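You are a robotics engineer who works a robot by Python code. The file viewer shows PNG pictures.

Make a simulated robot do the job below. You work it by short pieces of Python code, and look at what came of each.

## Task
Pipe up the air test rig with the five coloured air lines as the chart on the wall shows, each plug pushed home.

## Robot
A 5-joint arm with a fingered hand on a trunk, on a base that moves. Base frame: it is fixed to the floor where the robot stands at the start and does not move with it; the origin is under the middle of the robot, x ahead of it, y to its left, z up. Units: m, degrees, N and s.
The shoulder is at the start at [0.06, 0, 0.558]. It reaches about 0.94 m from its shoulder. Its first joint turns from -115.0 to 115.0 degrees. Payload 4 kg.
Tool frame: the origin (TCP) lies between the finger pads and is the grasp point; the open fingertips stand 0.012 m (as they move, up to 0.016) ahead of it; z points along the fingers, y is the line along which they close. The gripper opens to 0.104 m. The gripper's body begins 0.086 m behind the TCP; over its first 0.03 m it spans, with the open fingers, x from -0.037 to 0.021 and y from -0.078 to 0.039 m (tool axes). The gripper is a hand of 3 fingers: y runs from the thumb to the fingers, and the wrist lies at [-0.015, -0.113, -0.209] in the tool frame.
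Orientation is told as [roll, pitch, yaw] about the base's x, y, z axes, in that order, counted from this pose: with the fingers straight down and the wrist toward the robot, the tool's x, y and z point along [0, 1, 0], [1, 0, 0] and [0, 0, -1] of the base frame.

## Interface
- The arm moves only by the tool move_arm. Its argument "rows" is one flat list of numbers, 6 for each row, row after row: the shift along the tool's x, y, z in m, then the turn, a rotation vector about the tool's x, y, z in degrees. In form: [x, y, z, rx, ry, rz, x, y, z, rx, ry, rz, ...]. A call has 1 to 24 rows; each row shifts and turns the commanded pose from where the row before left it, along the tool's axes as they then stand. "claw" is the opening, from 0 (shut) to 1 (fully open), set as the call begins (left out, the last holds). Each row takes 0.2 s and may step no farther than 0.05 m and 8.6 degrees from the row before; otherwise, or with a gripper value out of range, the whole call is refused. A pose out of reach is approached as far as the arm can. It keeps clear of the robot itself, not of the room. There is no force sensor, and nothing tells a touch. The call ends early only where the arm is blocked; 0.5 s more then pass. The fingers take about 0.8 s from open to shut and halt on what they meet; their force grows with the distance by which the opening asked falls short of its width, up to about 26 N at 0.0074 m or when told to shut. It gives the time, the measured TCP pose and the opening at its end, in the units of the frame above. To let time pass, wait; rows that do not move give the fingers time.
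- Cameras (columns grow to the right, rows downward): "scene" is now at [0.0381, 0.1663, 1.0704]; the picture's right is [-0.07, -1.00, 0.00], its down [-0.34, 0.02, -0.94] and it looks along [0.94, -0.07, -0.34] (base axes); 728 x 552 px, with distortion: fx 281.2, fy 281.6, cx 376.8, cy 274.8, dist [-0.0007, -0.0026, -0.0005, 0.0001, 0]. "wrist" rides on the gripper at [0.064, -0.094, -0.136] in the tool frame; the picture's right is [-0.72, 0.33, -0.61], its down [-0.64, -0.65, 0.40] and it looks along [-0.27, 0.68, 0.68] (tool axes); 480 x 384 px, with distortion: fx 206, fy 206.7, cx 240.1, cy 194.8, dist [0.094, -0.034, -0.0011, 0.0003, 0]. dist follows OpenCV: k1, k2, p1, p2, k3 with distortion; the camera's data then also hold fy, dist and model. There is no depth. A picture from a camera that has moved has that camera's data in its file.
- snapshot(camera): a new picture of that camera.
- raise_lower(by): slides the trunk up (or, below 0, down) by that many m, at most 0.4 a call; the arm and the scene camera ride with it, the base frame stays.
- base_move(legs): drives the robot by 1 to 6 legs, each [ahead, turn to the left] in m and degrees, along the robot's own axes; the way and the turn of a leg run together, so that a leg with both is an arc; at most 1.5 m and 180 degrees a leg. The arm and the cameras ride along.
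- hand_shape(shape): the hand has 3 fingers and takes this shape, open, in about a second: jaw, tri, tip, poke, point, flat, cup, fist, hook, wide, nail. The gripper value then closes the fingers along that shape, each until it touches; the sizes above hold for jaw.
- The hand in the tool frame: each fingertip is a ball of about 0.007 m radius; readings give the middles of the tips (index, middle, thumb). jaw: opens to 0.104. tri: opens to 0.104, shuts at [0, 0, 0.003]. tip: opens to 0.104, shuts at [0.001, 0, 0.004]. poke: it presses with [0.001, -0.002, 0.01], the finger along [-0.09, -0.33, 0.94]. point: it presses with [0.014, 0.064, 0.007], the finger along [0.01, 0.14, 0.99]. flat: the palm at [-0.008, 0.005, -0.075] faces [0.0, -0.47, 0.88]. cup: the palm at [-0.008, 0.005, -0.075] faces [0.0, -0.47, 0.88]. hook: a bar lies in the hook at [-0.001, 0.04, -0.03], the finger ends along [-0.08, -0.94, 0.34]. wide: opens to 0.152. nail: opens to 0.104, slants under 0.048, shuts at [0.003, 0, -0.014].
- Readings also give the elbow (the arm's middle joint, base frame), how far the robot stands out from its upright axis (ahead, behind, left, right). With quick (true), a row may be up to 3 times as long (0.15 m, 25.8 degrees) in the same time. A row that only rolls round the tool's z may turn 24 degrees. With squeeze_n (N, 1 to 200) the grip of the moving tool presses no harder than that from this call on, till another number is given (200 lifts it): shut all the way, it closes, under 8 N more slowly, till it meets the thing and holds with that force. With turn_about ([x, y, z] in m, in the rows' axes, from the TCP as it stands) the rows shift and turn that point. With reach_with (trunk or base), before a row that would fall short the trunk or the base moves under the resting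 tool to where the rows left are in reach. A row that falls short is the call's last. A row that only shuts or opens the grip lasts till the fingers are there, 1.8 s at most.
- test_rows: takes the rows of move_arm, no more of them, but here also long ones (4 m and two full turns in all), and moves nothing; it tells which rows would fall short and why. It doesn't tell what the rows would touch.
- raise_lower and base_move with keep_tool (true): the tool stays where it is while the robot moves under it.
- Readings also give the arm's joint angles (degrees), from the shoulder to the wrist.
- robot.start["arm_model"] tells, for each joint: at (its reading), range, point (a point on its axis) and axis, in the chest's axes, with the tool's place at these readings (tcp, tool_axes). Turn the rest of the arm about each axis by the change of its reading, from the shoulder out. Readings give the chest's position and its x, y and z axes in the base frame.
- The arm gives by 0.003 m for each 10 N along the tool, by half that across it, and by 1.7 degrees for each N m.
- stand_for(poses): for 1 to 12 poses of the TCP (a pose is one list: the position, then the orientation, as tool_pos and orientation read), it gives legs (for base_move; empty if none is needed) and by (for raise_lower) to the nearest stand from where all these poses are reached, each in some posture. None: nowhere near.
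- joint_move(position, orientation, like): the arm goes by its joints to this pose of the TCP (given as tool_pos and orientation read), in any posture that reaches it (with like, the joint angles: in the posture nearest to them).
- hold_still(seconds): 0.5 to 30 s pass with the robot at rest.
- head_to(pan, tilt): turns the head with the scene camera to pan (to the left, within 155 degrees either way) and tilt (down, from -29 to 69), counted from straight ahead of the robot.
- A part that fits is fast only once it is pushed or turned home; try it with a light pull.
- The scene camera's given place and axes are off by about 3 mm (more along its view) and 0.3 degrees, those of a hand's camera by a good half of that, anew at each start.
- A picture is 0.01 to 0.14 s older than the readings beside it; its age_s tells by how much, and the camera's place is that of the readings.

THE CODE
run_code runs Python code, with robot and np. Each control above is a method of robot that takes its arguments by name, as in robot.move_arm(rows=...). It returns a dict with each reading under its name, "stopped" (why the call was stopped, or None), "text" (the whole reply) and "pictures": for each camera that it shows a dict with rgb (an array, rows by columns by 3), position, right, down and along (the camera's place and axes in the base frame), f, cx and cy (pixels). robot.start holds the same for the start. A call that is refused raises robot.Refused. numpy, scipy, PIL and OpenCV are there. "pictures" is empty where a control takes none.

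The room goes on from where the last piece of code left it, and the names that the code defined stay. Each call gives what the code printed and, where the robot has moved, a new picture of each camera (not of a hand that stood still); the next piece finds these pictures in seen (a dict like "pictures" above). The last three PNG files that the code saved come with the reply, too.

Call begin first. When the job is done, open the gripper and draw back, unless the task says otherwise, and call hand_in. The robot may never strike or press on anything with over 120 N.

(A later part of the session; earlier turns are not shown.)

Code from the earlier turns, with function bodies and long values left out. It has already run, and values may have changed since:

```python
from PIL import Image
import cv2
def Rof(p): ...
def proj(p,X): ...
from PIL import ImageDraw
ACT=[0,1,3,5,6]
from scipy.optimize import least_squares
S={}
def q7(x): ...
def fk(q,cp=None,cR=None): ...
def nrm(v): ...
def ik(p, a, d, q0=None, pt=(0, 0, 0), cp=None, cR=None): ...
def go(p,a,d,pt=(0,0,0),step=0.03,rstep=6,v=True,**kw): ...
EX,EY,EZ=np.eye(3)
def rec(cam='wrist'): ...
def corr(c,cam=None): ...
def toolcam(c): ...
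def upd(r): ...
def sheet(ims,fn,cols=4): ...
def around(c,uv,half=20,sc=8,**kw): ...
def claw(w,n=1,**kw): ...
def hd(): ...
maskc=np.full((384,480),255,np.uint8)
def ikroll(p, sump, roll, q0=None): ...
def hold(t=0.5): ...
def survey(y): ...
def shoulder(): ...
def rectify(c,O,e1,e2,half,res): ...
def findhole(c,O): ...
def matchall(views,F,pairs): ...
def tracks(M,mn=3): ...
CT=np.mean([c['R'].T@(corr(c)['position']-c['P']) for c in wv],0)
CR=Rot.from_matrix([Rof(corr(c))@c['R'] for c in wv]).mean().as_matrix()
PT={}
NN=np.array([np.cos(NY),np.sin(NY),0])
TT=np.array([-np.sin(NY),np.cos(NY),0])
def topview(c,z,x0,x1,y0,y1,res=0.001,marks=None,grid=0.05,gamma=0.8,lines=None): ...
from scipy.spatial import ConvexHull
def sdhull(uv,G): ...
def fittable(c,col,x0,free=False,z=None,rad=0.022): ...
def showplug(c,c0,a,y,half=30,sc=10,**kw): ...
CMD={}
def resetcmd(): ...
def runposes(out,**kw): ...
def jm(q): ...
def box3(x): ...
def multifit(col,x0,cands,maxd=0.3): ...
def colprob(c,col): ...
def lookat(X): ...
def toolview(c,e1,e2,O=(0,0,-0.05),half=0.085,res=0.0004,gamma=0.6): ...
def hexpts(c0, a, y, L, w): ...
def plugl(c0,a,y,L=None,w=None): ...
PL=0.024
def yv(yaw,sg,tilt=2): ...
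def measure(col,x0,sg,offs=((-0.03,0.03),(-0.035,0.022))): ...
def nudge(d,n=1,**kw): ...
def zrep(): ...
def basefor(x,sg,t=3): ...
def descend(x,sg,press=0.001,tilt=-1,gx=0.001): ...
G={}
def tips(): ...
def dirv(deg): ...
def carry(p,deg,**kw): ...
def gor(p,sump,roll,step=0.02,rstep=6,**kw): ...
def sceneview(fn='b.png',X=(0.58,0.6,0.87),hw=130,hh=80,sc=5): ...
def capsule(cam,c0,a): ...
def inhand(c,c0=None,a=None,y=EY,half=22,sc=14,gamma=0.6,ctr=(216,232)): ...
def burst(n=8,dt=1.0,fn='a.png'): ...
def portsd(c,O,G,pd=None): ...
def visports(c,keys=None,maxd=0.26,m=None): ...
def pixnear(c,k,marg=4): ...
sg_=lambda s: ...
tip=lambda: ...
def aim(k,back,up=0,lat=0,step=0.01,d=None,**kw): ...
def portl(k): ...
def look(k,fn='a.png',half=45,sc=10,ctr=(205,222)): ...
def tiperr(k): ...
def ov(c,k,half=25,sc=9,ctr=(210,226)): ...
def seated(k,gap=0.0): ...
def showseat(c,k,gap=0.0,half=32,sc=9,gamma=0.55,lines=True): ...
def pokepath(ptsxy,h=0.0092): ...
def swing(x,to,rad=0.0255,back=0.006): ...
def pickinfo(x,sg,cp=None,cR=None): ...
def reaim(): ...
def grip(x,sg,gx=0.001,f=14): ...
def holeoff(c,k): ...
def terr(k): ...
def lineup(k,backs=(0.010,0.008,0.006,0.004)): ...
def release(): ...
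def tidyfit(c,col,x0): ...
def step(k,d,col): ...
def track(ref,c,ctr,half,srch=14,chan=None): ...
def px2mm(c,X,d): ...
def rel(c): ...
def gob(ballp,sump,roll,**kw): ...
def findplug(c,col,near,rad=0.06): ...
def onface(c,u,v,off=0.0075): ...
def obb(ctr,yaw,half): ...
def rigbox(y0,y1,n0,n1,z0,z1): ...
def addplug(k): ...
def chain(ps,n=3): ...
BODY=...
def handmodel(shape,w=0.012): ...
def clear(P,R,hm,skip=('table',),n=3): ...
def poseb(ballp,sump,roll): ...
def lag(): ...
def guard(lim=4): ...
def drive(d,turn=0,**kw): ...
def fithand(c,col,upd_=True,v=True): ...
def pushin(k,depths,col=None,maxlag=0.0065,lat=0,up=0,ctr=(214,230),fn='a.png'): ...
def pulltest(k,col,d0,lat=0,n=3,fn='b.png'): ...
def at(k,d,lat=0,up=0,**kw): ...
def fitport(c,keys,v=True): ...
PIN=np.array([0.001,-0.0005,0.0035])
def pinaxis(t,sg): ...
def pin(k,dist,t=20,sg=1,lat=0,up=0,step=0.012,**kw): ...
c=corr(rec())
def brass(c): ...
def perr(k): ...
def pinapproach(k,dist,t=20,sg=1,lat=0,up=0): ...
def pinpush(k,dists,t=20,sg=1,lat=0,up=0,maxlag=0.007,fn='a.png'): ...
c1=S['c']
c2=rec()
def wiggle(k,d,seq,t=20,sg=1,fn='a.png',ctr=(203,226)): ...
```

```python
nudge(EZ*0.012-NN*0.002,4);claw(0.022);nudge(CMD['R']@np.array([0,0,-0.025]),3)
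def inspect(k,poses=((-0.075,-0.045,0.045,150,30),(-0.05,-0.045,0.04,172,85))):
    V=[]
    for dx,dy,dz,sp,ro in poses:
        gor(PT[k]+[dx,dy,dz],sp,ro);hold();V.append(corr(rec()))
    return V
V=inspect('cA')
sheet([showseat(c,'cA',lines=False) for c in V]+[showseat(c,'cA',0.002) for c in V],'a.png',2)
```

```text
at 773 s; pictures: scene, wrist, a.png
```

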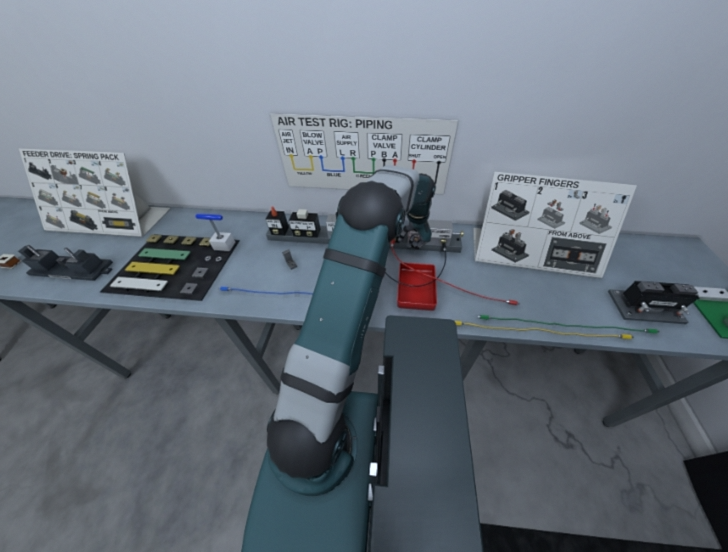

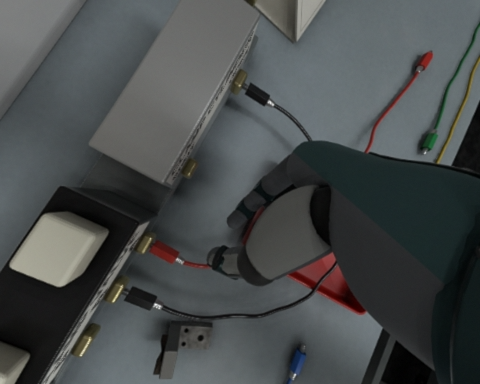

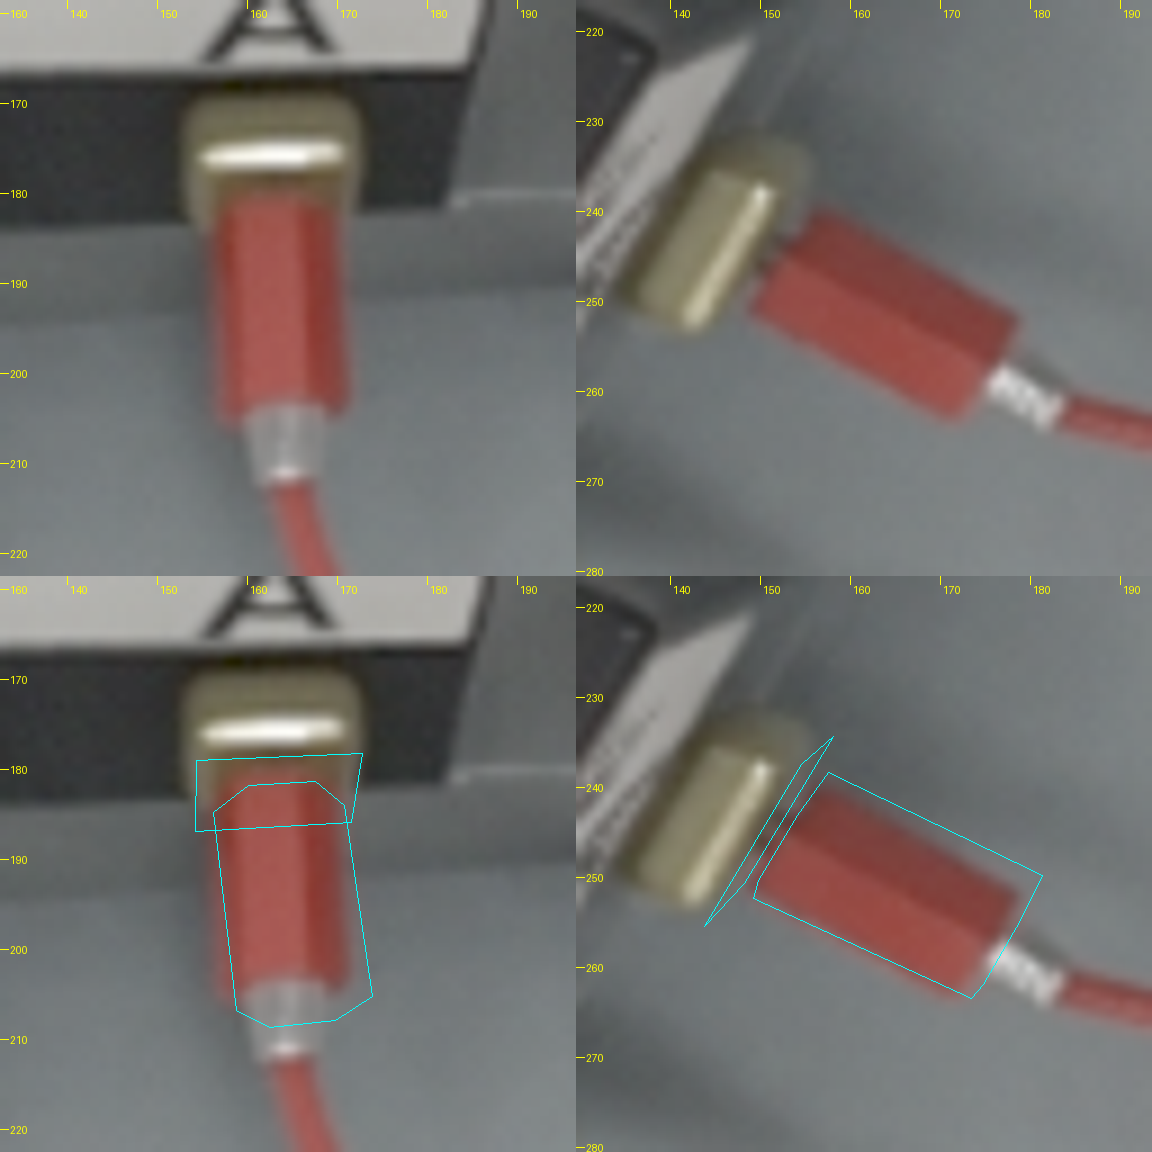

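```python
def gapfit(c,k,col,v=True,pitch=0.0):
    fb=brass(c);fp=colprob(c,col)
    def pm(x): 
        a=nrm(NN+TT*x[4]+EZ*pitch);front=PT[k]+NN*(x[0]-x[2])+TT*(x[1]+x[3]);return front-a*PL/2,a
    x=np.array([0.001,0,0.004,0,0]);uv=proj(c,PT[k]-NN*0.012).astype(int)
    U,V_=np.meshgrid(np.arange(max(0,uv[0]-45),min(480,uv[0]+45)),np.arange(max(0,uv[1]-45),min(384,uv[1]+45)));G0=np.c_[U.ravel(),V_.ravel()];G0=G0[maskc[G0[:,1],G0[:,0]]>0]
    for marg,bl in((6,1.0),(3,0.55)):
        sp=portsd(c,PT[k]+NN*x[0]+TT*x[1],G0,[0.0088,0.008,0.002]);cc,a=pm(x);sq=sdhull(proj(c,hexpts(cc,a,TT,PL,0.0122)),G0)
        r0,r1=proj(c,[PT[k]+NN*(0.004+x[0])+EZ*0.0085+TT*s_*0.01 for s_ in(1,-1)]);nn=nrm([r1[1]-r0[1],r0[0]-r1[0]]);nn*=np.sign((proj(c,PT[k]-NN*0.05)-r0)@nn)
        Gb=G0[(sp<marg)&((G0-r0)@nn>0)];Gq=G0[sq<marg];b_=fb[Gb[:,1],Gb[:,0]];q_=fp[Gq[:,1],Gq[:,0]];q_=np.clip(q_/max(0.2,np.percentile(q_[sq[sq<marg]<-2],25)),0,1)
        s2=lambda s:1/(1+np.exp(np.clip(s/bl,-30,30)))
        def res(x):
            cc,a=pm(x);H=proj(c,hexpts(cc,a,TT,PL,0.0122));Nz=proj(c,hexpts(cc+a*0.015,a,TT,0.008,0.006));Bt=proj(c,hexpts(cc-a*0.016,a,TT,0.008,0.007))
            rb=(s2(portsd(c,PT[k]+NN*x[0]+TT*x[1],Gb,[0.0088,0.008,0.002]))-b_)*(1-s2(sdhull(H,Gb)-1.5))*(1-s2(sdhull(Nz,Gb)))
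            rq=(s2(sdhull(H,Gq))-q_)*(1-s2(sdhull(Nz,Gq)))*(1-s2(sdhull(Bt,Gq)))
            return np.r_[rb,rq]
        x=least_squares(res,x,x_scale=[.001]*4+[.05]).x
    if v: print(k,'gap %.1f'%(1000*x[2]),'side %.1f yaw %.1f'%(1000*x[3],np.degrees(x[4])),'| port off',(1000*x[:2]).round(1))
    cc,a=pm(x);H=proj(c,hexpts(cc,a,TT,PL,0.0122));h=ConvexHull(H).vertices;O=PT[k]+NN*x[0]+TT*x[1]
    im=around(c,proj(c,PT[k]-NN*0.01),26,8,gamma=0.55,lines=[H[list(h)+[h[0]]],proj(c,[O+TT*j*.0088+EZ*i*.0088 for i,j in[(1,1),(1,-1),(-1,-1),(-1,1),(1,1)]])])
    return x,im
ims=[gapfit(cc,k,col)[1] for cc,k,col in[(c,'cA','red'),(c1,'cA','red'),(V[1],'cA','red'),(c,'cB','black'),(V[1],'cB','black'),(V[1],'OPEN','black')]]
sheet(ims,'a.png',3)
```

```text
cA gap 3.5 side -0.4 yaw 3.9 | port off [-0.2 -0.1]
cA gap 4.0 side -0.4 yaw 1.4 | port off [1.2 1.1]
cA gap 2.4 side -0.4 yaw -3.7 | port off [1.3 0.7]
cB gap 4.8 side -1.5 yaw -1.2 | port off [-0.7 -0.3]
cB gap 4.7 side -0.5 yaw 0.5 | port off [0.8 0.5]
OPEN gap 5.5 side 0.0 yaw 2.2 | port off [1.4 0.1]
at 773 s; pictures: a.png
```

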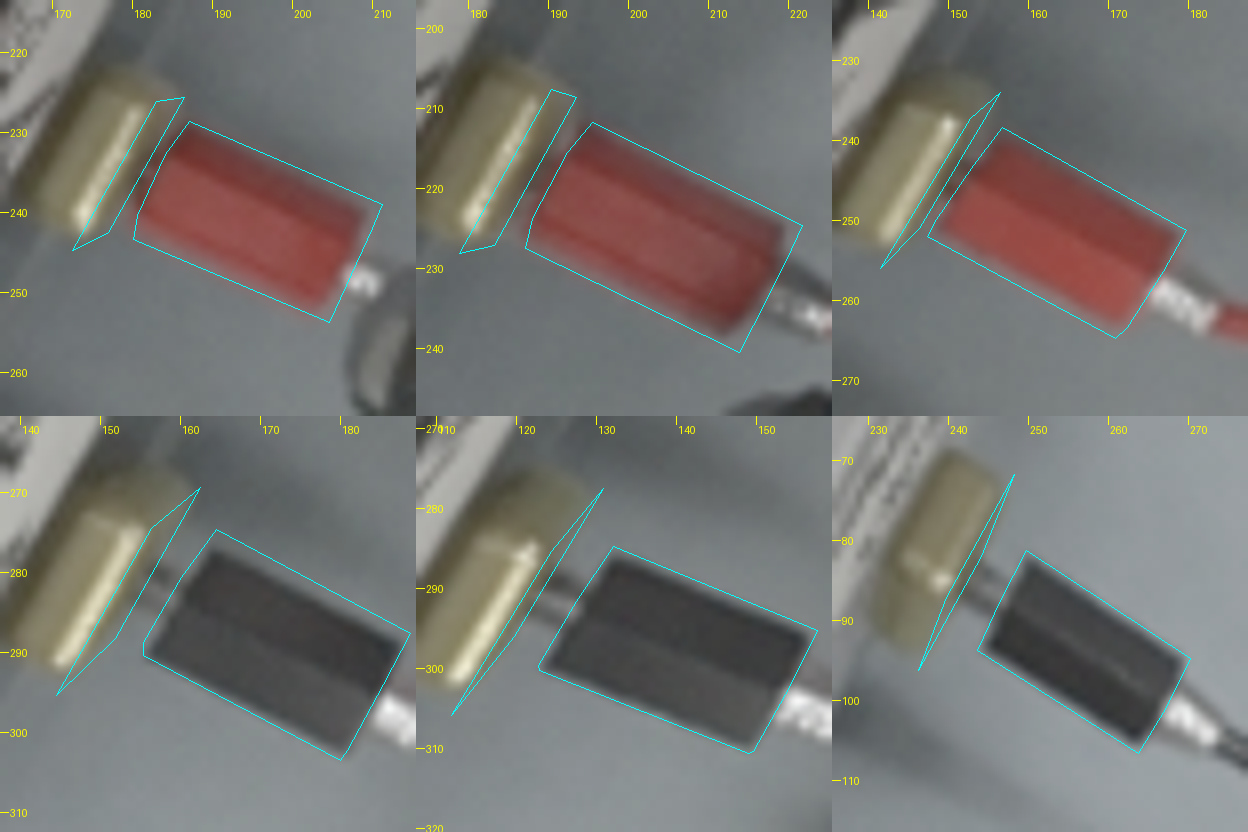

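```python
_hm=handmodel
def handmodel(shape,w=0.012):
    if shape!='tip': return _hm(shape,w)
    h=w/2+0.007;d=h-0.013
    return np.vstack([chain([[.001,h,.004,.007],[.003,.025+d*.8,-.012,.0085],[.006,.036+d*.55,-.033,.0095],[.011,.029,-.075,.012]]),chain([[-.009,-.004,-.047,.007],[-.011,.02,-.032,.009],[-.014,.029,-.075,.012]]),chain([[0,-h,.004,.007],[0,-.021-d*.8,-.015,.009],[.002,-.031-d*.45,-.048,.012],[.006,-.03,-.08,.018]]),BODY])
addplug('cA');PIN=np.array([0.0005,-0.003,0.0036])
def pinclear(k,t,sg,dists=(0.037,0.026)):
    for d,w in zip(dists,(0.02,0.002)):
        q,e=ik(PT[k]-NN*d,pinaxis(t,sg),NN,q7([90,45,70,50,90*sg]),PIN);print(k,t,sg,round(e,4),q[ACT].round(),clear(*fk(q)[:2],handmodel('tip',w),skip=('plug'+k,)))
for t in(10,20): pinclear('cB',t,-1)
gor([0.64,0.46,0.99],170,0);gor([0.65,0.49,0.98],170,-80)
pin('cB',0.036,12,-1,lat=0.02,up=0.025)
pinapproach('cB',0.036,12,-1);c1=S['c']
sheet([around(c1,(232,245),45,9,gamma=0.55,marks=[proj(toolcam(c1),PIN),proj(c1,PT['cB']-NN*0.036)])],'a.png')
```

```text
cB 10 -1 0.0 [ 92.  50.  69.  52. -97.] [('clip2', -0.0), ('plugcA', 18.7), ('portcP', 23.6)]
cB 10 -1 0.0 [ 92.  52.  65.  54. -97.] [('clip2', 10.4), ('portcP', 13.0), ('portcB', 18.4)]
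cB 20 -1 0.0 [  92.   45.   81.   38. -103.] [('clip2', -5.0), ('plugcA', 19.0), ('portcB', 29.5)]
cB 20 -1 0.0 [  92.   46.   77.   40. -103.] [('clip2', 4.7), ('portcB', 18.4), ('portcP', 19.1)]
bias [[1.0, 0.4, 0.0], [-1.1, -1.3, -1.0], [-0.6, -1.1, -0.8], [0.2, -1.7, -0.2]]
at 786 s; pictures: scene, wrist, a.png
```

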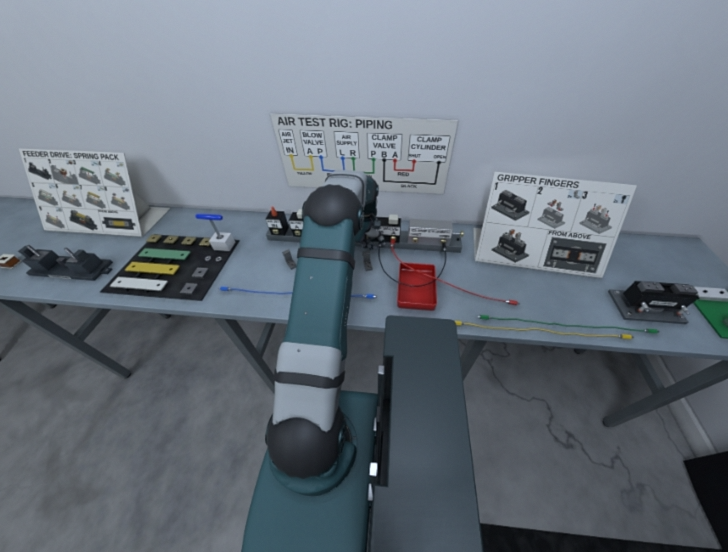

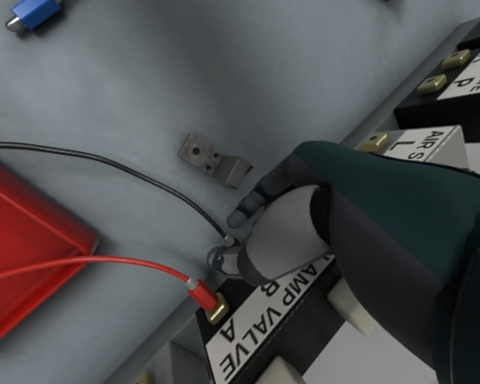

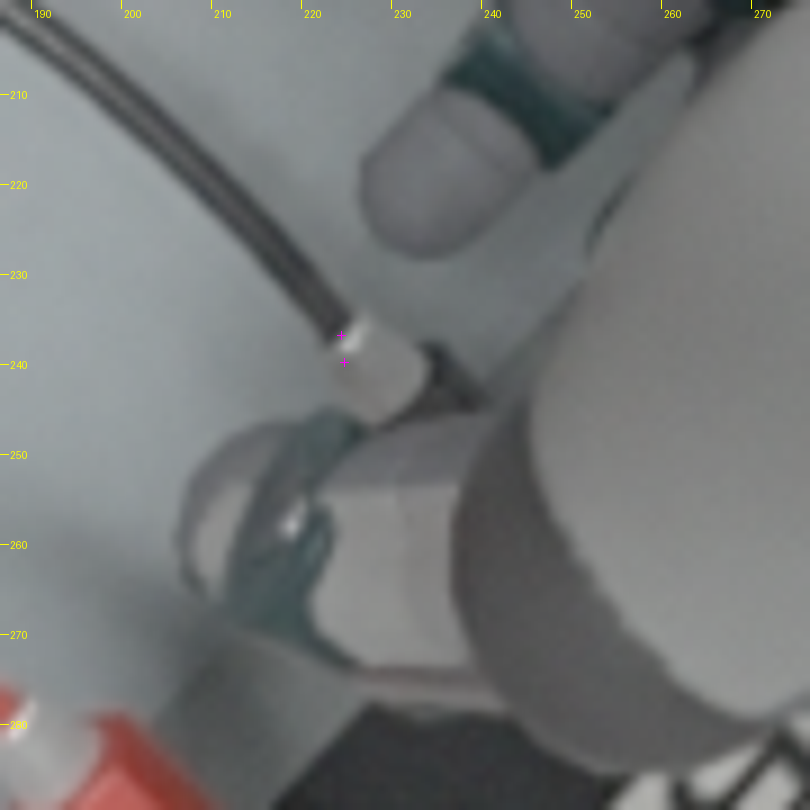

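```python
b=G['pb'];pin('cB',0.035+b[0],12,-1,0.0007-b[1],-b[2])
claw(0,squeeze_n=14);hold();tips()
def pinpush(k,dists,t=20,sg=1,lat=0,up=0,maxlag=0.007,fn='a.png'):
    b=G['pb'];cs=[]
    for d in dists:
        pin(k,d+b[0],t,sg,lat-b[1],up-b[2],step=0.0015);m,cm=perr(k);cs.append(S['c'])
        print('want %.1f'%(-1000*d),'got',(1000*m).round(1),'lag %.1f'%(1000*(-d-m[0])),end=' ');tips()
        if -d-m[0]>maxlag: break
    sheet([around(c,(210,230) if sg>0 else (228,240),30,6,gamma=0.55) for c in cs],fn,5)
pinpush('cB',[0.033,0.031,0.029,0.027,0.025,0.0235],12,-1,lat=0.0007,maxlag=0.0062)
```

```text
open 0.0002 [[0.8, 8.2, 4.0], [-9.5, -3.0, -53.9], [0.1, -7.9, 2.8]]
want -33.0 got [-34.2   1.7   0.7] lag 1.2 open 0.0002 [[1.4, 5.9, 4.1], [-9.4, -4.5, -53.9], [1.7, -7.7, 4.1]]
want -31.0 got [-33.1   1.9   0.1] lag 2.1 open 0.0002 [[1.4, 5.9, 4.1], [-9.4, -4.5, -53.9], [2.3, -7.6, 4.4]]
want -29.0 got [-32.3   1.8  -1.3] lag 3.3 open 0.0002 [[1.4, 5.9, 4.1], [-9.4, -4.5, -53.9], [3.6, -9.2, 4.4]]
want -27.0 got [-30.9   2.3  -1. ] lag 3.9 open 0.0002 [[1.4, 5.9, 4.1], [-9.4, -4.5, -53.9], [3.3, -8.6, 3.5]]
want -25.0 got [-30.4   1.9  -0.9] lag 5.4 open 0.0002 [[1.4, 5.9, 4.1], [-9.4, -4.5, -53.9], [3.3, -8.6, 3.5]]
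want -23.5 got [-29.4   1.8  -0.8] lag 5.9 open 0.0002 [[1.4, 5.9, 4.1], [-9.4, -4.5, -53.9], [4.7, -8.2, 3.9]]
at 799 s; pictures: scene, wrist, a.png
```

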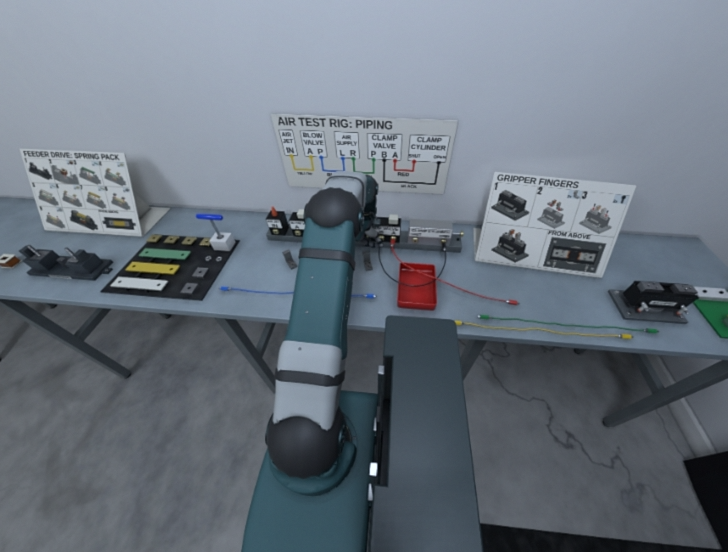

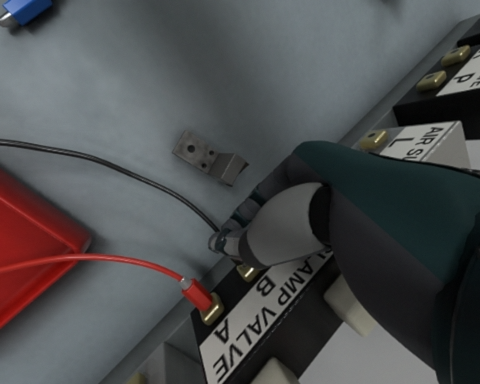

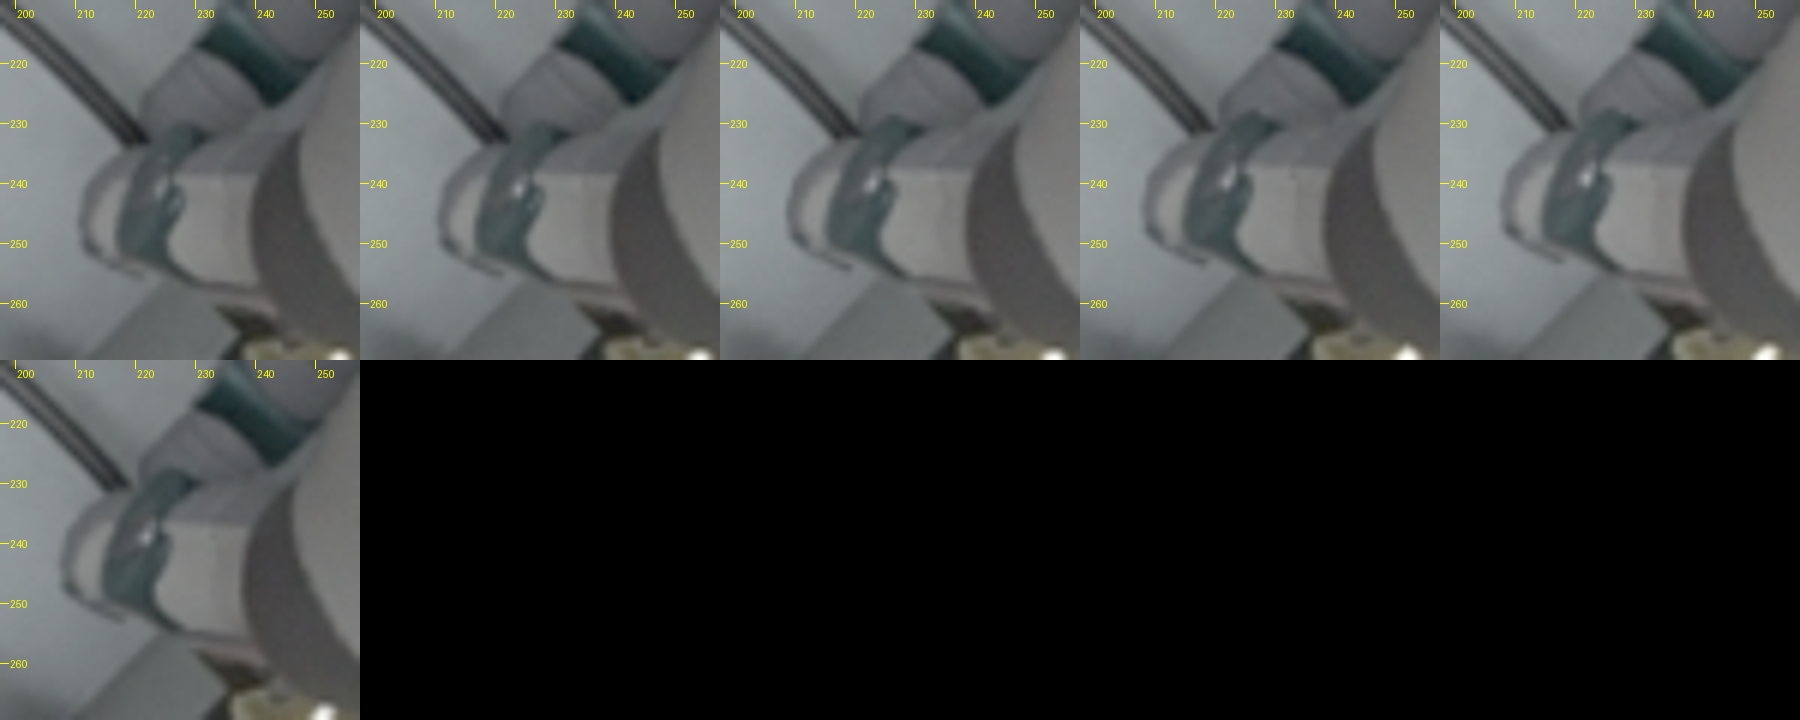

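```python
def pinwiggle(k,d,t,sg,lat=0,up=0,amp=0.0015,cyc=2):
    b=G['pb'];out=[];q=S['q'];a=pinaxis(t,sg)
    for th in np.linspace(0,2*np.pi*cyc,8*cyc+1):
        r_=amp*min(1,th/1.5,(2*np.pi*cyc-th)/1.5)
        q,e=ik(PT[k]-NN*(d+b[0])+TT*(lat-b[1]+r_*np.cos(th))+EZ*(up-b[2]+r_*np.sin(th)),a,NN,q,PIN);P,R,_=fk(q);out.append((P,R,q))
    runposes(out);m,cm=perr(k);print('after wiggle',(1000*m).round(1),'lag %.1f'%(1000*(-d-m[0])),end=' ');tips();return m
def pinoff(k,t,sg,lat=0,up=0,d=0.032):
    b=G['pb'];pin(k,d+b[0],t,sg,lat-b[1],up-b[2],step=0.003);claw(0.020);hold();nudge(CMD['R']@np.array([0,0,-0.008])+EZ*0.004,2);nudge(CMD['R']@np.array([0,0,-0.02])+EZ*0.012,3)
pinwiggle('cB',0.0235,12,-1,lat=-0.0003,up=0.0005)
pinoff('cB',12,-1)
gor([0.65,0.47,0.98],170,-60);gor([0.64,0.45,0.98],170,60)
V=inspect('cB',((-0.05,-0.045,0.045,172,85),(-0.045,-0.03,0.045,172,85)))
sheet([gapfit(c,k,col)[1] for c in V for k,col in(('cB','black'),('cA','red'))],'a.png',4)
topview(V[0],0.859,0.58,0.68,0.46,0.56,0.0002,grid=0.01,marks=[[0.6174,0.4999],[0.6314,0.5127],[0.6362,0.4996]]).save('b.png')
```

```text
after wiggle [-30.    1.    0.2] lag 6.5 open 0.0002 [[0.8, 8.1, 3.7], [-8.7, -2.8, -54.6], [5.8, -7.2, 3.0]]
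cB gap 4.4 side -2.6 yaw -1.2 | port off [0.9 0.4]
cA gap 2.9 side -0.0 yaw -4.4 | port off [1.4 0.1]
cB gap 4.6 side -1.5 yaw -1.0 | port off [0.8 0.9]
cA gap 2.6 side 0.5 yaw -3.3 | port off [1.2 0.7]
at 817 s; pictures: scene, wrist, a.png, b.png
```

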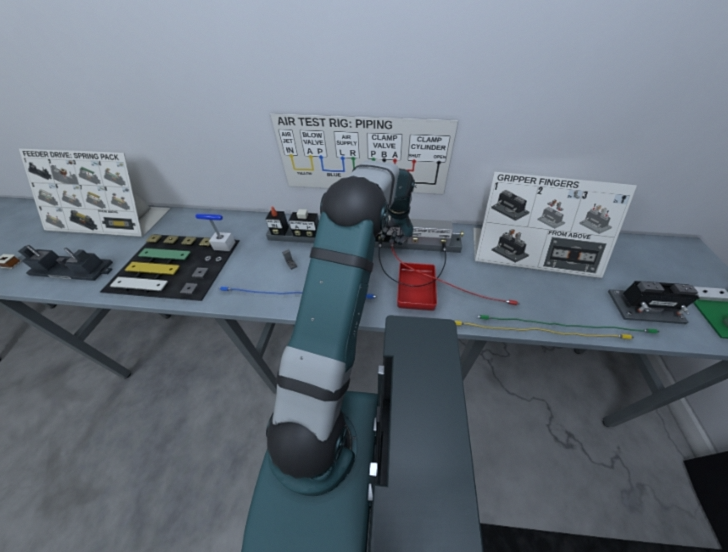

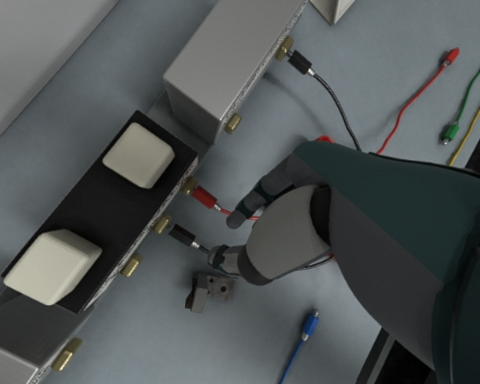

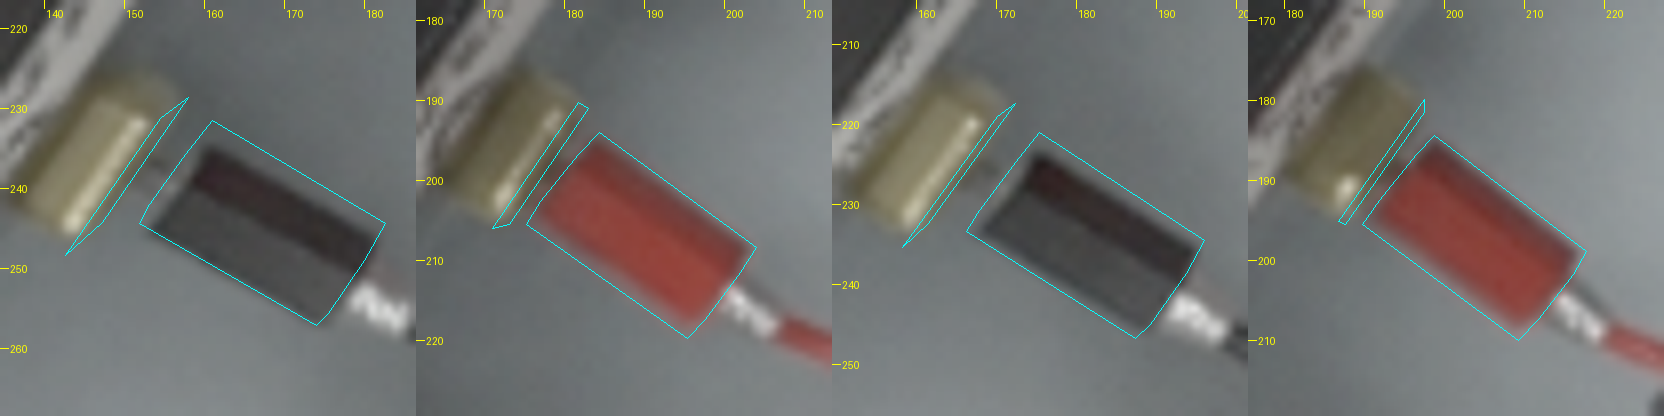

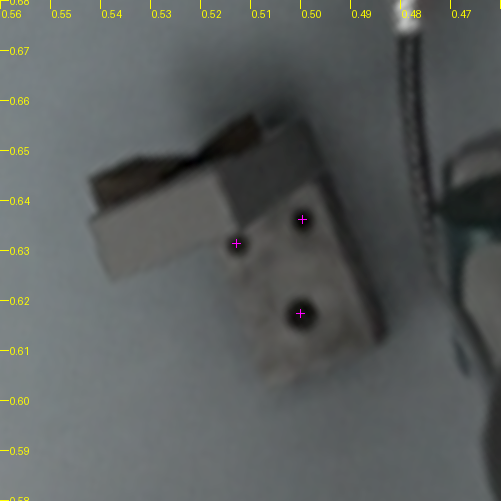

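```python
def rigview(c,k,z=0.905,half=0.022,n0=-0.045,n1=0.012,res=0.0001,gamma=0.55):
    ns=np.arange(n1,n0,-res);ts=np.arange(half,-half,-res);T_,N_=np.meshgrid(ts,ns);O=PT[k].copy();O[2]=z
    X=O+N_.reshape(-1,1)*NN+T_.reshape(-1,1)*TT;uv=proj(c,X).astype(np.float32)
    a=cv2.remap(c['rgb'],uv[:,0].reshape(N_.shape),uv[:,1].reshape(N_.shape),cv2.INTER_CUBIC);im=Image.fromarray((255*(a/255.)**gamma).astype(np.uint8));d=ImageDraw.Draw(im)
    for n in np.arange(-0.04,0.0101,0.005):
        v=(n1-n)/res;d.line([(0,v),(40,v)],fill='yellow');d.line([(im.width-40,v),(im.width,v)],fill='yellow');d.text((42,v-5),'%d'%round(n*1000),fill='yellow')
    d.text((im.width//2-10,2),k,fill='cyan');return im
sheet([rigview(c,k) for c in V for k in('cB','cA')],'a.png',4)
print([((c['position']-PT['cB'])@NN,(c['position']-PT['cB'])@TT) for c in V])
```

```text
[(np.float64(-0.015094901921578852), np.float64(-0.052466433416057986)), (np.float64(-0.009092527754775249), np.float64(-0.03612633723764906))]
at 817 s; pictures: a.png
```

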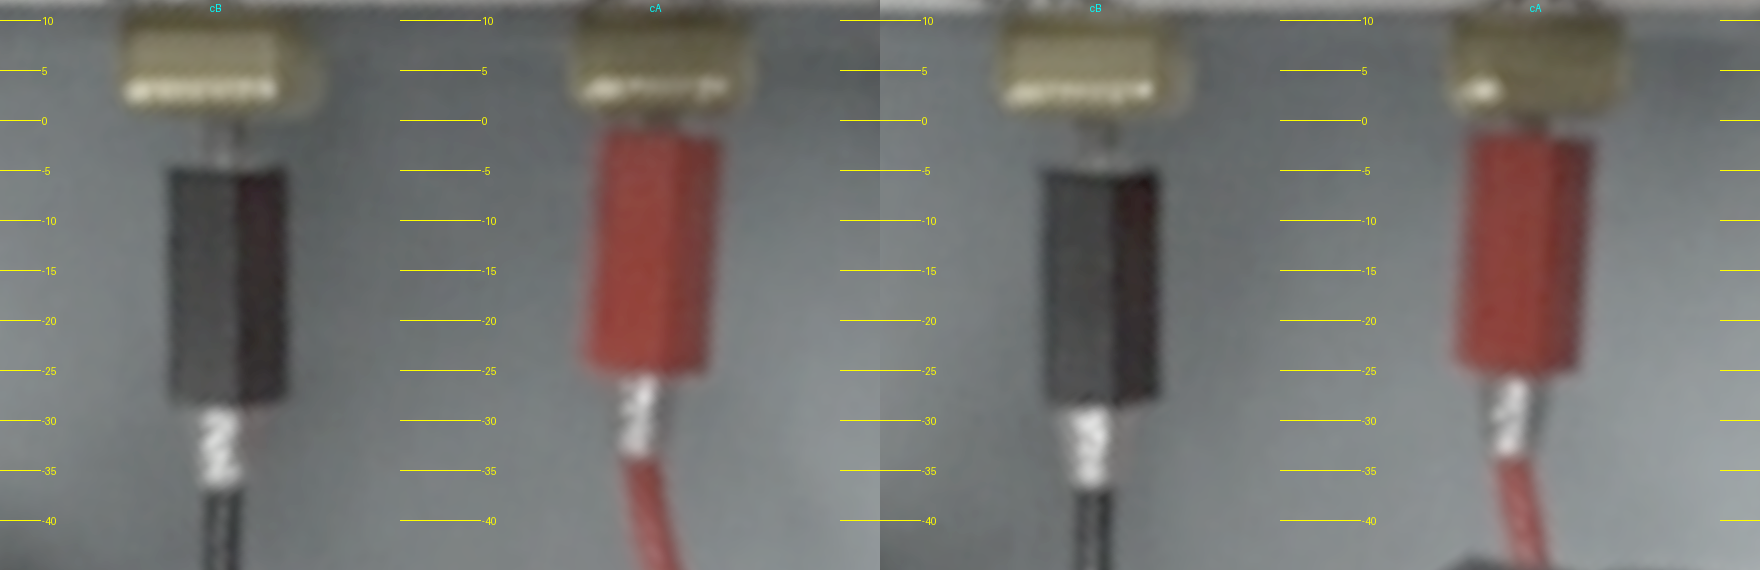

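```python
gor([0.62,0.42,1.0],170,80);upd(robot.hand_shape(shape='tri'));claw(0.024,squeeze_n=200)
drive(-0.22);print(shoulder(),hd())
V=inspect('OPEN',((-0.045,-0.03,0.045,172,85),));x,im=gapfit(V[0],'OPEN','black')
def regrip(k,nose,t=8,sg=1,gx=0.002,lat=0,up=0):
    G['a']=pinaxis(t,sg);G['c']=np.array([gx*sg,-0.001,0.0036]);es=[];b=np.zeros(3)
    q,e=ik(PT[k]+NN*nose,G['a'],NN,q7([90,45,70,50,90*sg]),tip());print(clear(*fk(q)[:2],handmodel('tri',0.024),skip=('plug'+k,)))
    for f in (0.03,0.018,0.008,0.0):
        aim(k,-nose+b[0]+f*0.15,up-b[2]+f*0.78,lat-b[1]-sg*f*0.62,step=0.008,v=False);m,cm=terr(k);es.append(m-cm);b=np.mean(es,0)
    print('bias',(1000*np.array(es)).round(1).tolist());G['b']=b
regrip('OPEN',0.0045,t=10)
c=S['c'];sheet([rigview(V[0],'OPEN'),inhand(c,G['c'],G['a'],half=28,sc=10,ctr=(218,234))],'a.png')
```

```text
[0.0538 0.2806 1.0969] 93.21033311917725
OPEN gap -2.8 side -14.1 yaw -41.1 | port off [-0.7  0.7]
[('portOPEN', 6.8), ('blocks', 11.0), ('rail', 16.7)]
bias [[-0.3, 0.8, 1.0], [-0.5, -0.3, -0.4], [0.5, -0.5, 0.2], [0.1, 0.2, 0.1]]
at 832 s; pictures: scene, wrist, a.png
```

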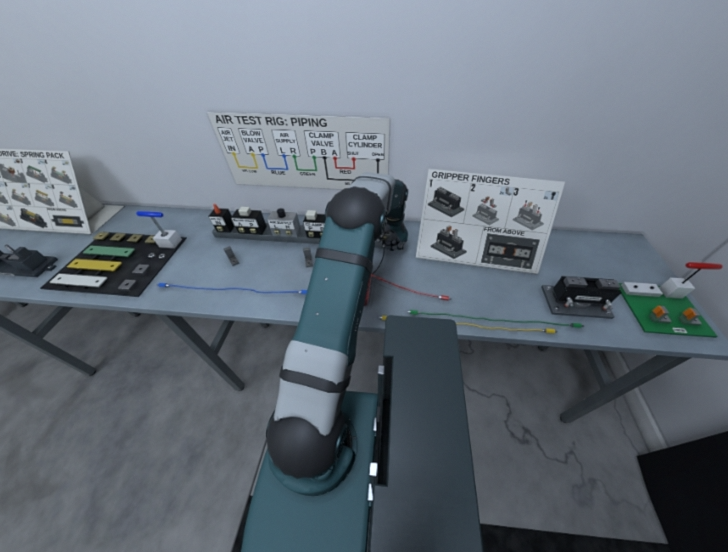

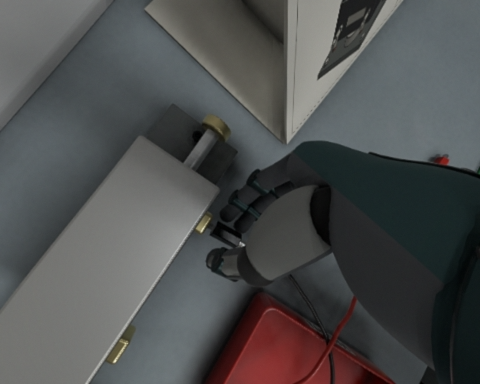

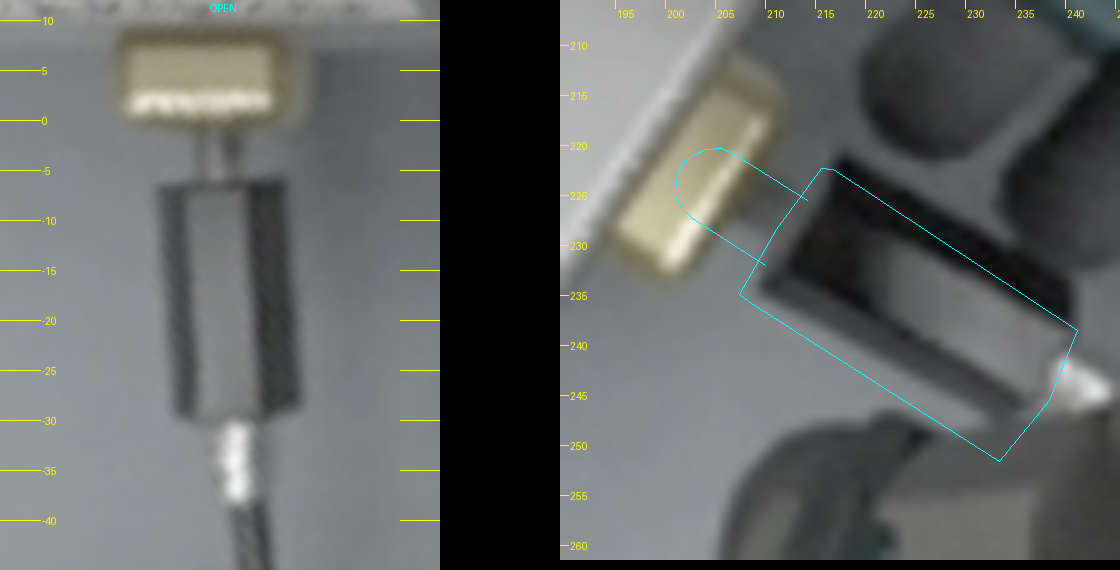

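```python
def wig(k,d,lat=0,up=0,amp=0.0008,ang=2.0,cyc=1):
    b=G['b'];out=[];q=S['q']
    for th in np.linspace(0,2*np.pi*cyc,8*cyc+1):
        f=min(1,th/1.5,(2*np.pi*cyc-th)/1.5);w=(TT*np.cos(th)+EZ*np.sin(th))*f
        q,e=ik(PT[k]+NN*(d-b[0])+TT*(lat-b[1])+EZ*(up-b[2])+w*amp,G['a'],nrm(NN-w*np.radians(ang)),q,tip());P,R,_=fk(q);out.append((P,R,q))
    runposes(out)
def pushw(k,depths,lat=0,up=0,maxlag=0.008,fn='a.png',ctr=(212,229),**kw):
    cs=[]
    for d in depths:
        at(k,d,lat,up);wig(k,d,lat,up,**kw);m,cm=terr(k);cs.append(S['c'])
        print('want %.1f'%(1000*d),'got',(1000*m).round(1),'lag %.1f'%(1000*(d-m[0])),end=' ');tips()
        if d-m[0]>maxlag: break
    sheet([around(c,ctr,20,9,gamma=0.55) for c in cs],fn,5)
at('OPEN',0.0035,-0.0006);claw(0,squeeze_n=6);claw(0,squeeze_n=24);hold();tips()
pushw('OPEN',[0.005,0.007,0.009,0.011,0.013],lat=-0.0006)
```

```text
open 0.0077 [[8.4, 9.8, 4.2], [-8.7, 10.8, 3.7], [-0.1, -10.7, 3.0]]
want 5.0 got [ 4.7 -1.3 -0.3] lag 0.3 open 0.0078 [[8.4, 9.8, 4.2], [-8.7, 10.8, 3.7], [-0.8, -12.5, 3.3]]
want 7.0 got [ 4.8 -1.1  0. ] lag 2.2 open 0.0078 [[8.4, 9.8, 4.2], [-8.7, 10.8, 3.7], [-0.8, -12.5, 3.3]]
want 9.0 got [ 5.  -1.7 -0. ] lag 4.0 open 0.007 [[8.9, 9.6, 4.2], [-8.7, 10.8, 3.7], [-0.6, -12.5, 3.3]]
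want 11.0 got [ 7.2 -1.2  0.4] lag 3.8 open 0.0068 [[7.7, 10.1, 3.9], [-8.7, 10.8, 3.7], [-0.1, -12.3, 3.0]]
want 13.0 got [10.4 -0.9  0.6] lag 2.6 open 0.0069 [[8.9, 9.6, 3.7], [-9.2, 11.0, 4.5], [-0.1, -12.3, 3.0]]
at 852 s; pictures: scene, wrist, a.png
```

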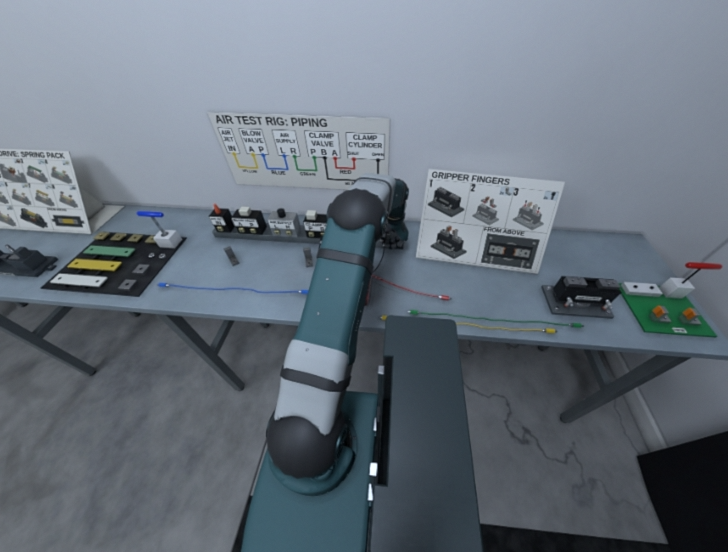

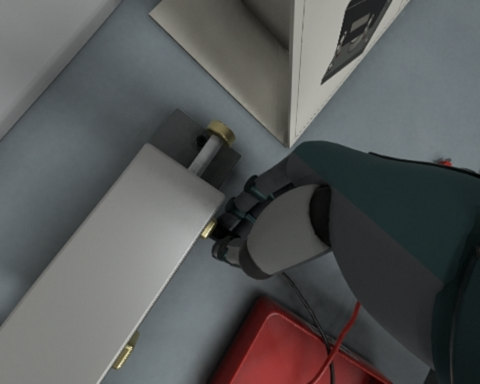

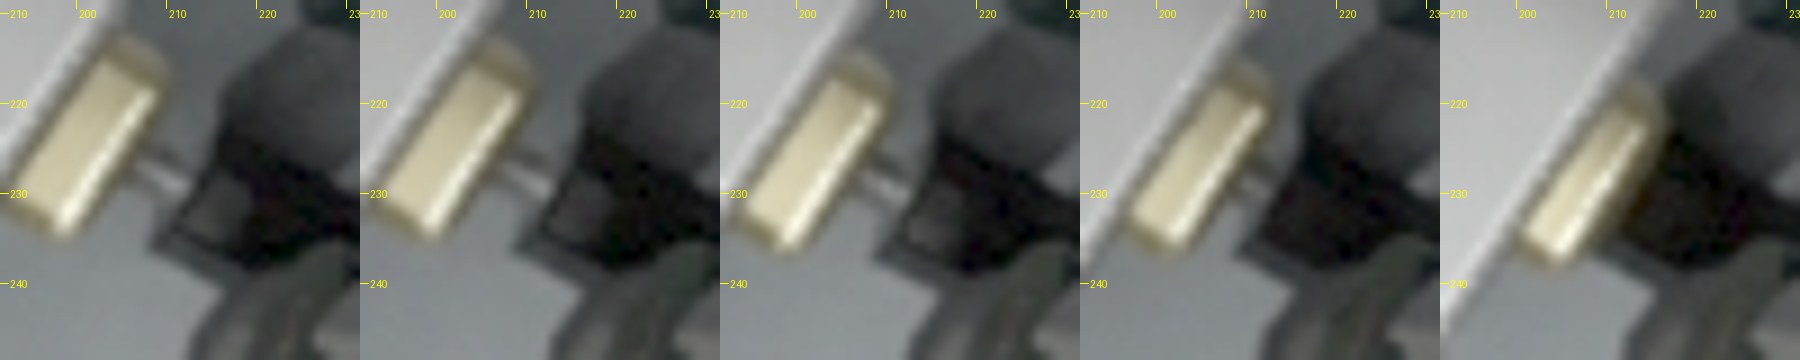

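```python
import inspect as _insp
pushw('OPEN',[0.0148,0.0162],lat=-0.0006,fn='b.png')
at('OPEN',0.011,-0.0006,0);hold();print(terr('OPEN'))
release()
V=inspect('OPEN',((-0.045,-0.03,0.045,172,85),))
sheet([rigview(V[0],'OPEN'),rigview(V[0],'SHUT')],'a.png',2)
```

```text
want 14.8 got [10.2 -1.3  0.5] lag 4.6 open 0.0061 [[8.9, 9.6, 3.7], [-8.9, 9.4, 3.2], [-0.7, -11.8, 3.7]]
want 16.2 got [10.  -0.8 -0.2] lag 6.2 open 0.006 [[9.2, 8.5, 5.2], [-9.4, 9.7, 3.7], [-0.7, -11.8, 3.7]]
(array([ 0.0087, -0.0013,  0.0009]), array([ 0.011 , -0.0006, -0.0002]))
at 865 s; pictures: scene, wrist, b.png, a.png
```

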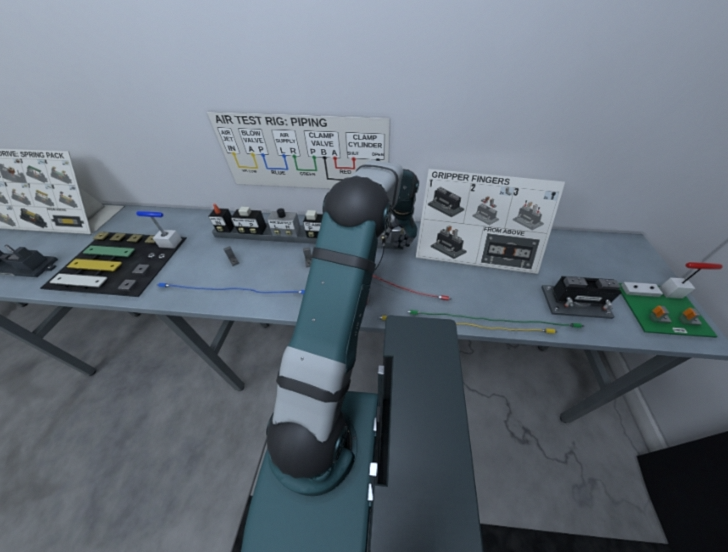

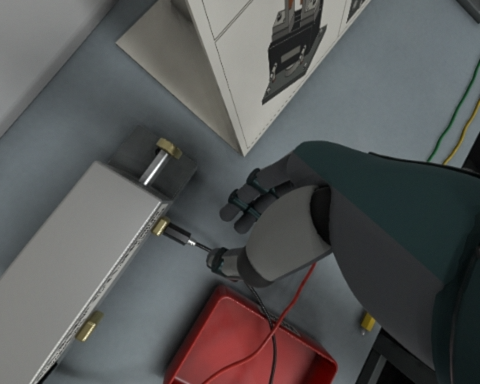

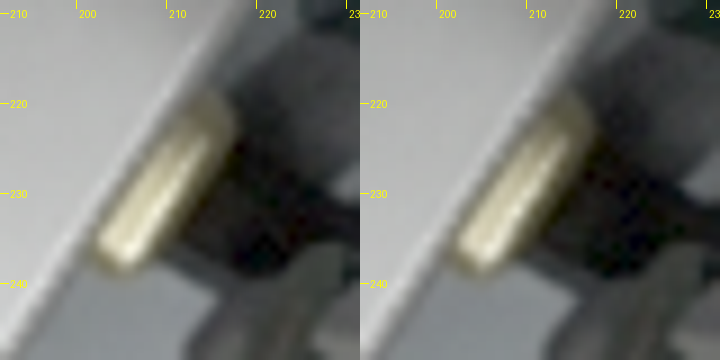

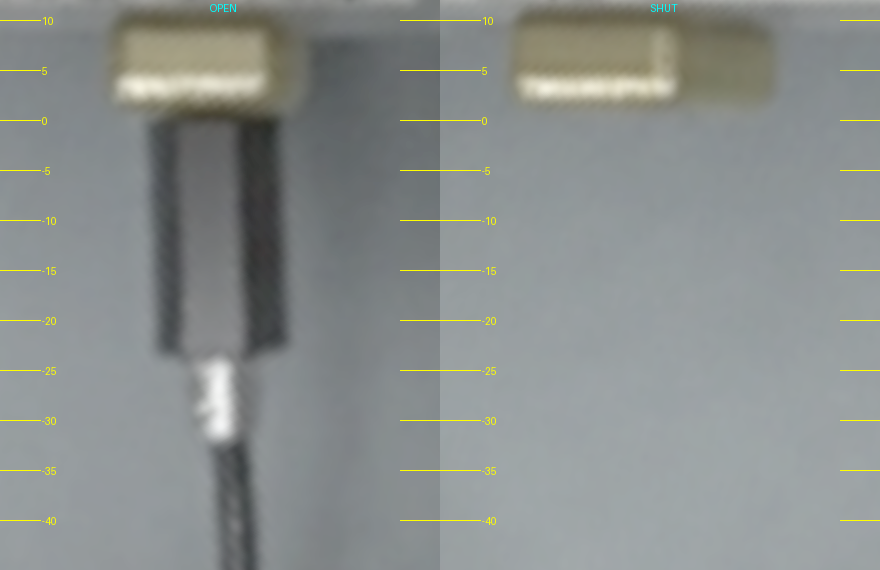

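```python
gor(S['p']+[-0.02,0,0.05],172,85)
drive(0.14);print(shoulder())
V=inspect('cA',((-0.045,-0.03,0.045,172,85),))
sheet([rigview(V[0],'cB'),rigview(V[0],'cA')],'a.png',2)
for k,sg in (('cA',1),('cB',-1)):
  for t in (0,5,10,15):
    G['a']=pinaxis(t,sg);G['c']=np.array([0.002*sg,-0.001,0.0036])
    q,e=ik(PT[k]+NN*0.006,G['a'],NN,q7([90,45,70,50,90*sg]),tip());print(k,t,q[ACT].round(),e,clear(*fk(q)[:2],handmodel('tri',0.024),skip=('plug'+k,)))
```

```text
[0.0478 0.4217 1.0982]
cA 0 [96. 55. 59. 65. 84.] 4.496442853299961e-16 [('blocks', 2.2), ('portSHUT', 5.3), ('portcA', 5.4)]
cA 5 [96. 52. 66. 58. 87.] 6.598225587063928e-14 [('portcA', 5.5), ('portSHUT', 8.3), ('blocks', 8.9)]
cA 10 [96. 49. 73. 50. 90.] 3.557535770481771e-16 [('portcA', 5.6), ('blocks', 9.5), ('portSHUT', 11.5)]
cA 15 [96. 46. 78. 43. 93.] 2.6818192604696584e-16 [('portcA', 5.8), ('blocks', 9.6), ('portSHUT', 14.0)]
cB 0 [ 86.  63.  45.  72. -85.] 9.255555090322499e-15 [('portcP', -2.3), ('blocks', -1.8), ('buttons', 1.7)]
cB 5 [ 86.  58.  54.  63. -88.] 7.109106403687987e-14 [('portcP', 0.9), ('blocks', 5.1), ('portcB', 5.5)]
cB 10 [ 86.  54.  62.  56. -91.] 4.1409919023207776e-16 [('portcP', 3.1), ('portcB', 5.6), ('blocks', 9.5)]
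cB 15 [ 86.  50.  69.  48. -94.] 1.9245215890958312e-16 [('portcP', 4.6), ('portcB', 5.8), ('blocks', 9.6)]
at 871 s; pictures: scene, wrist, a.png
```

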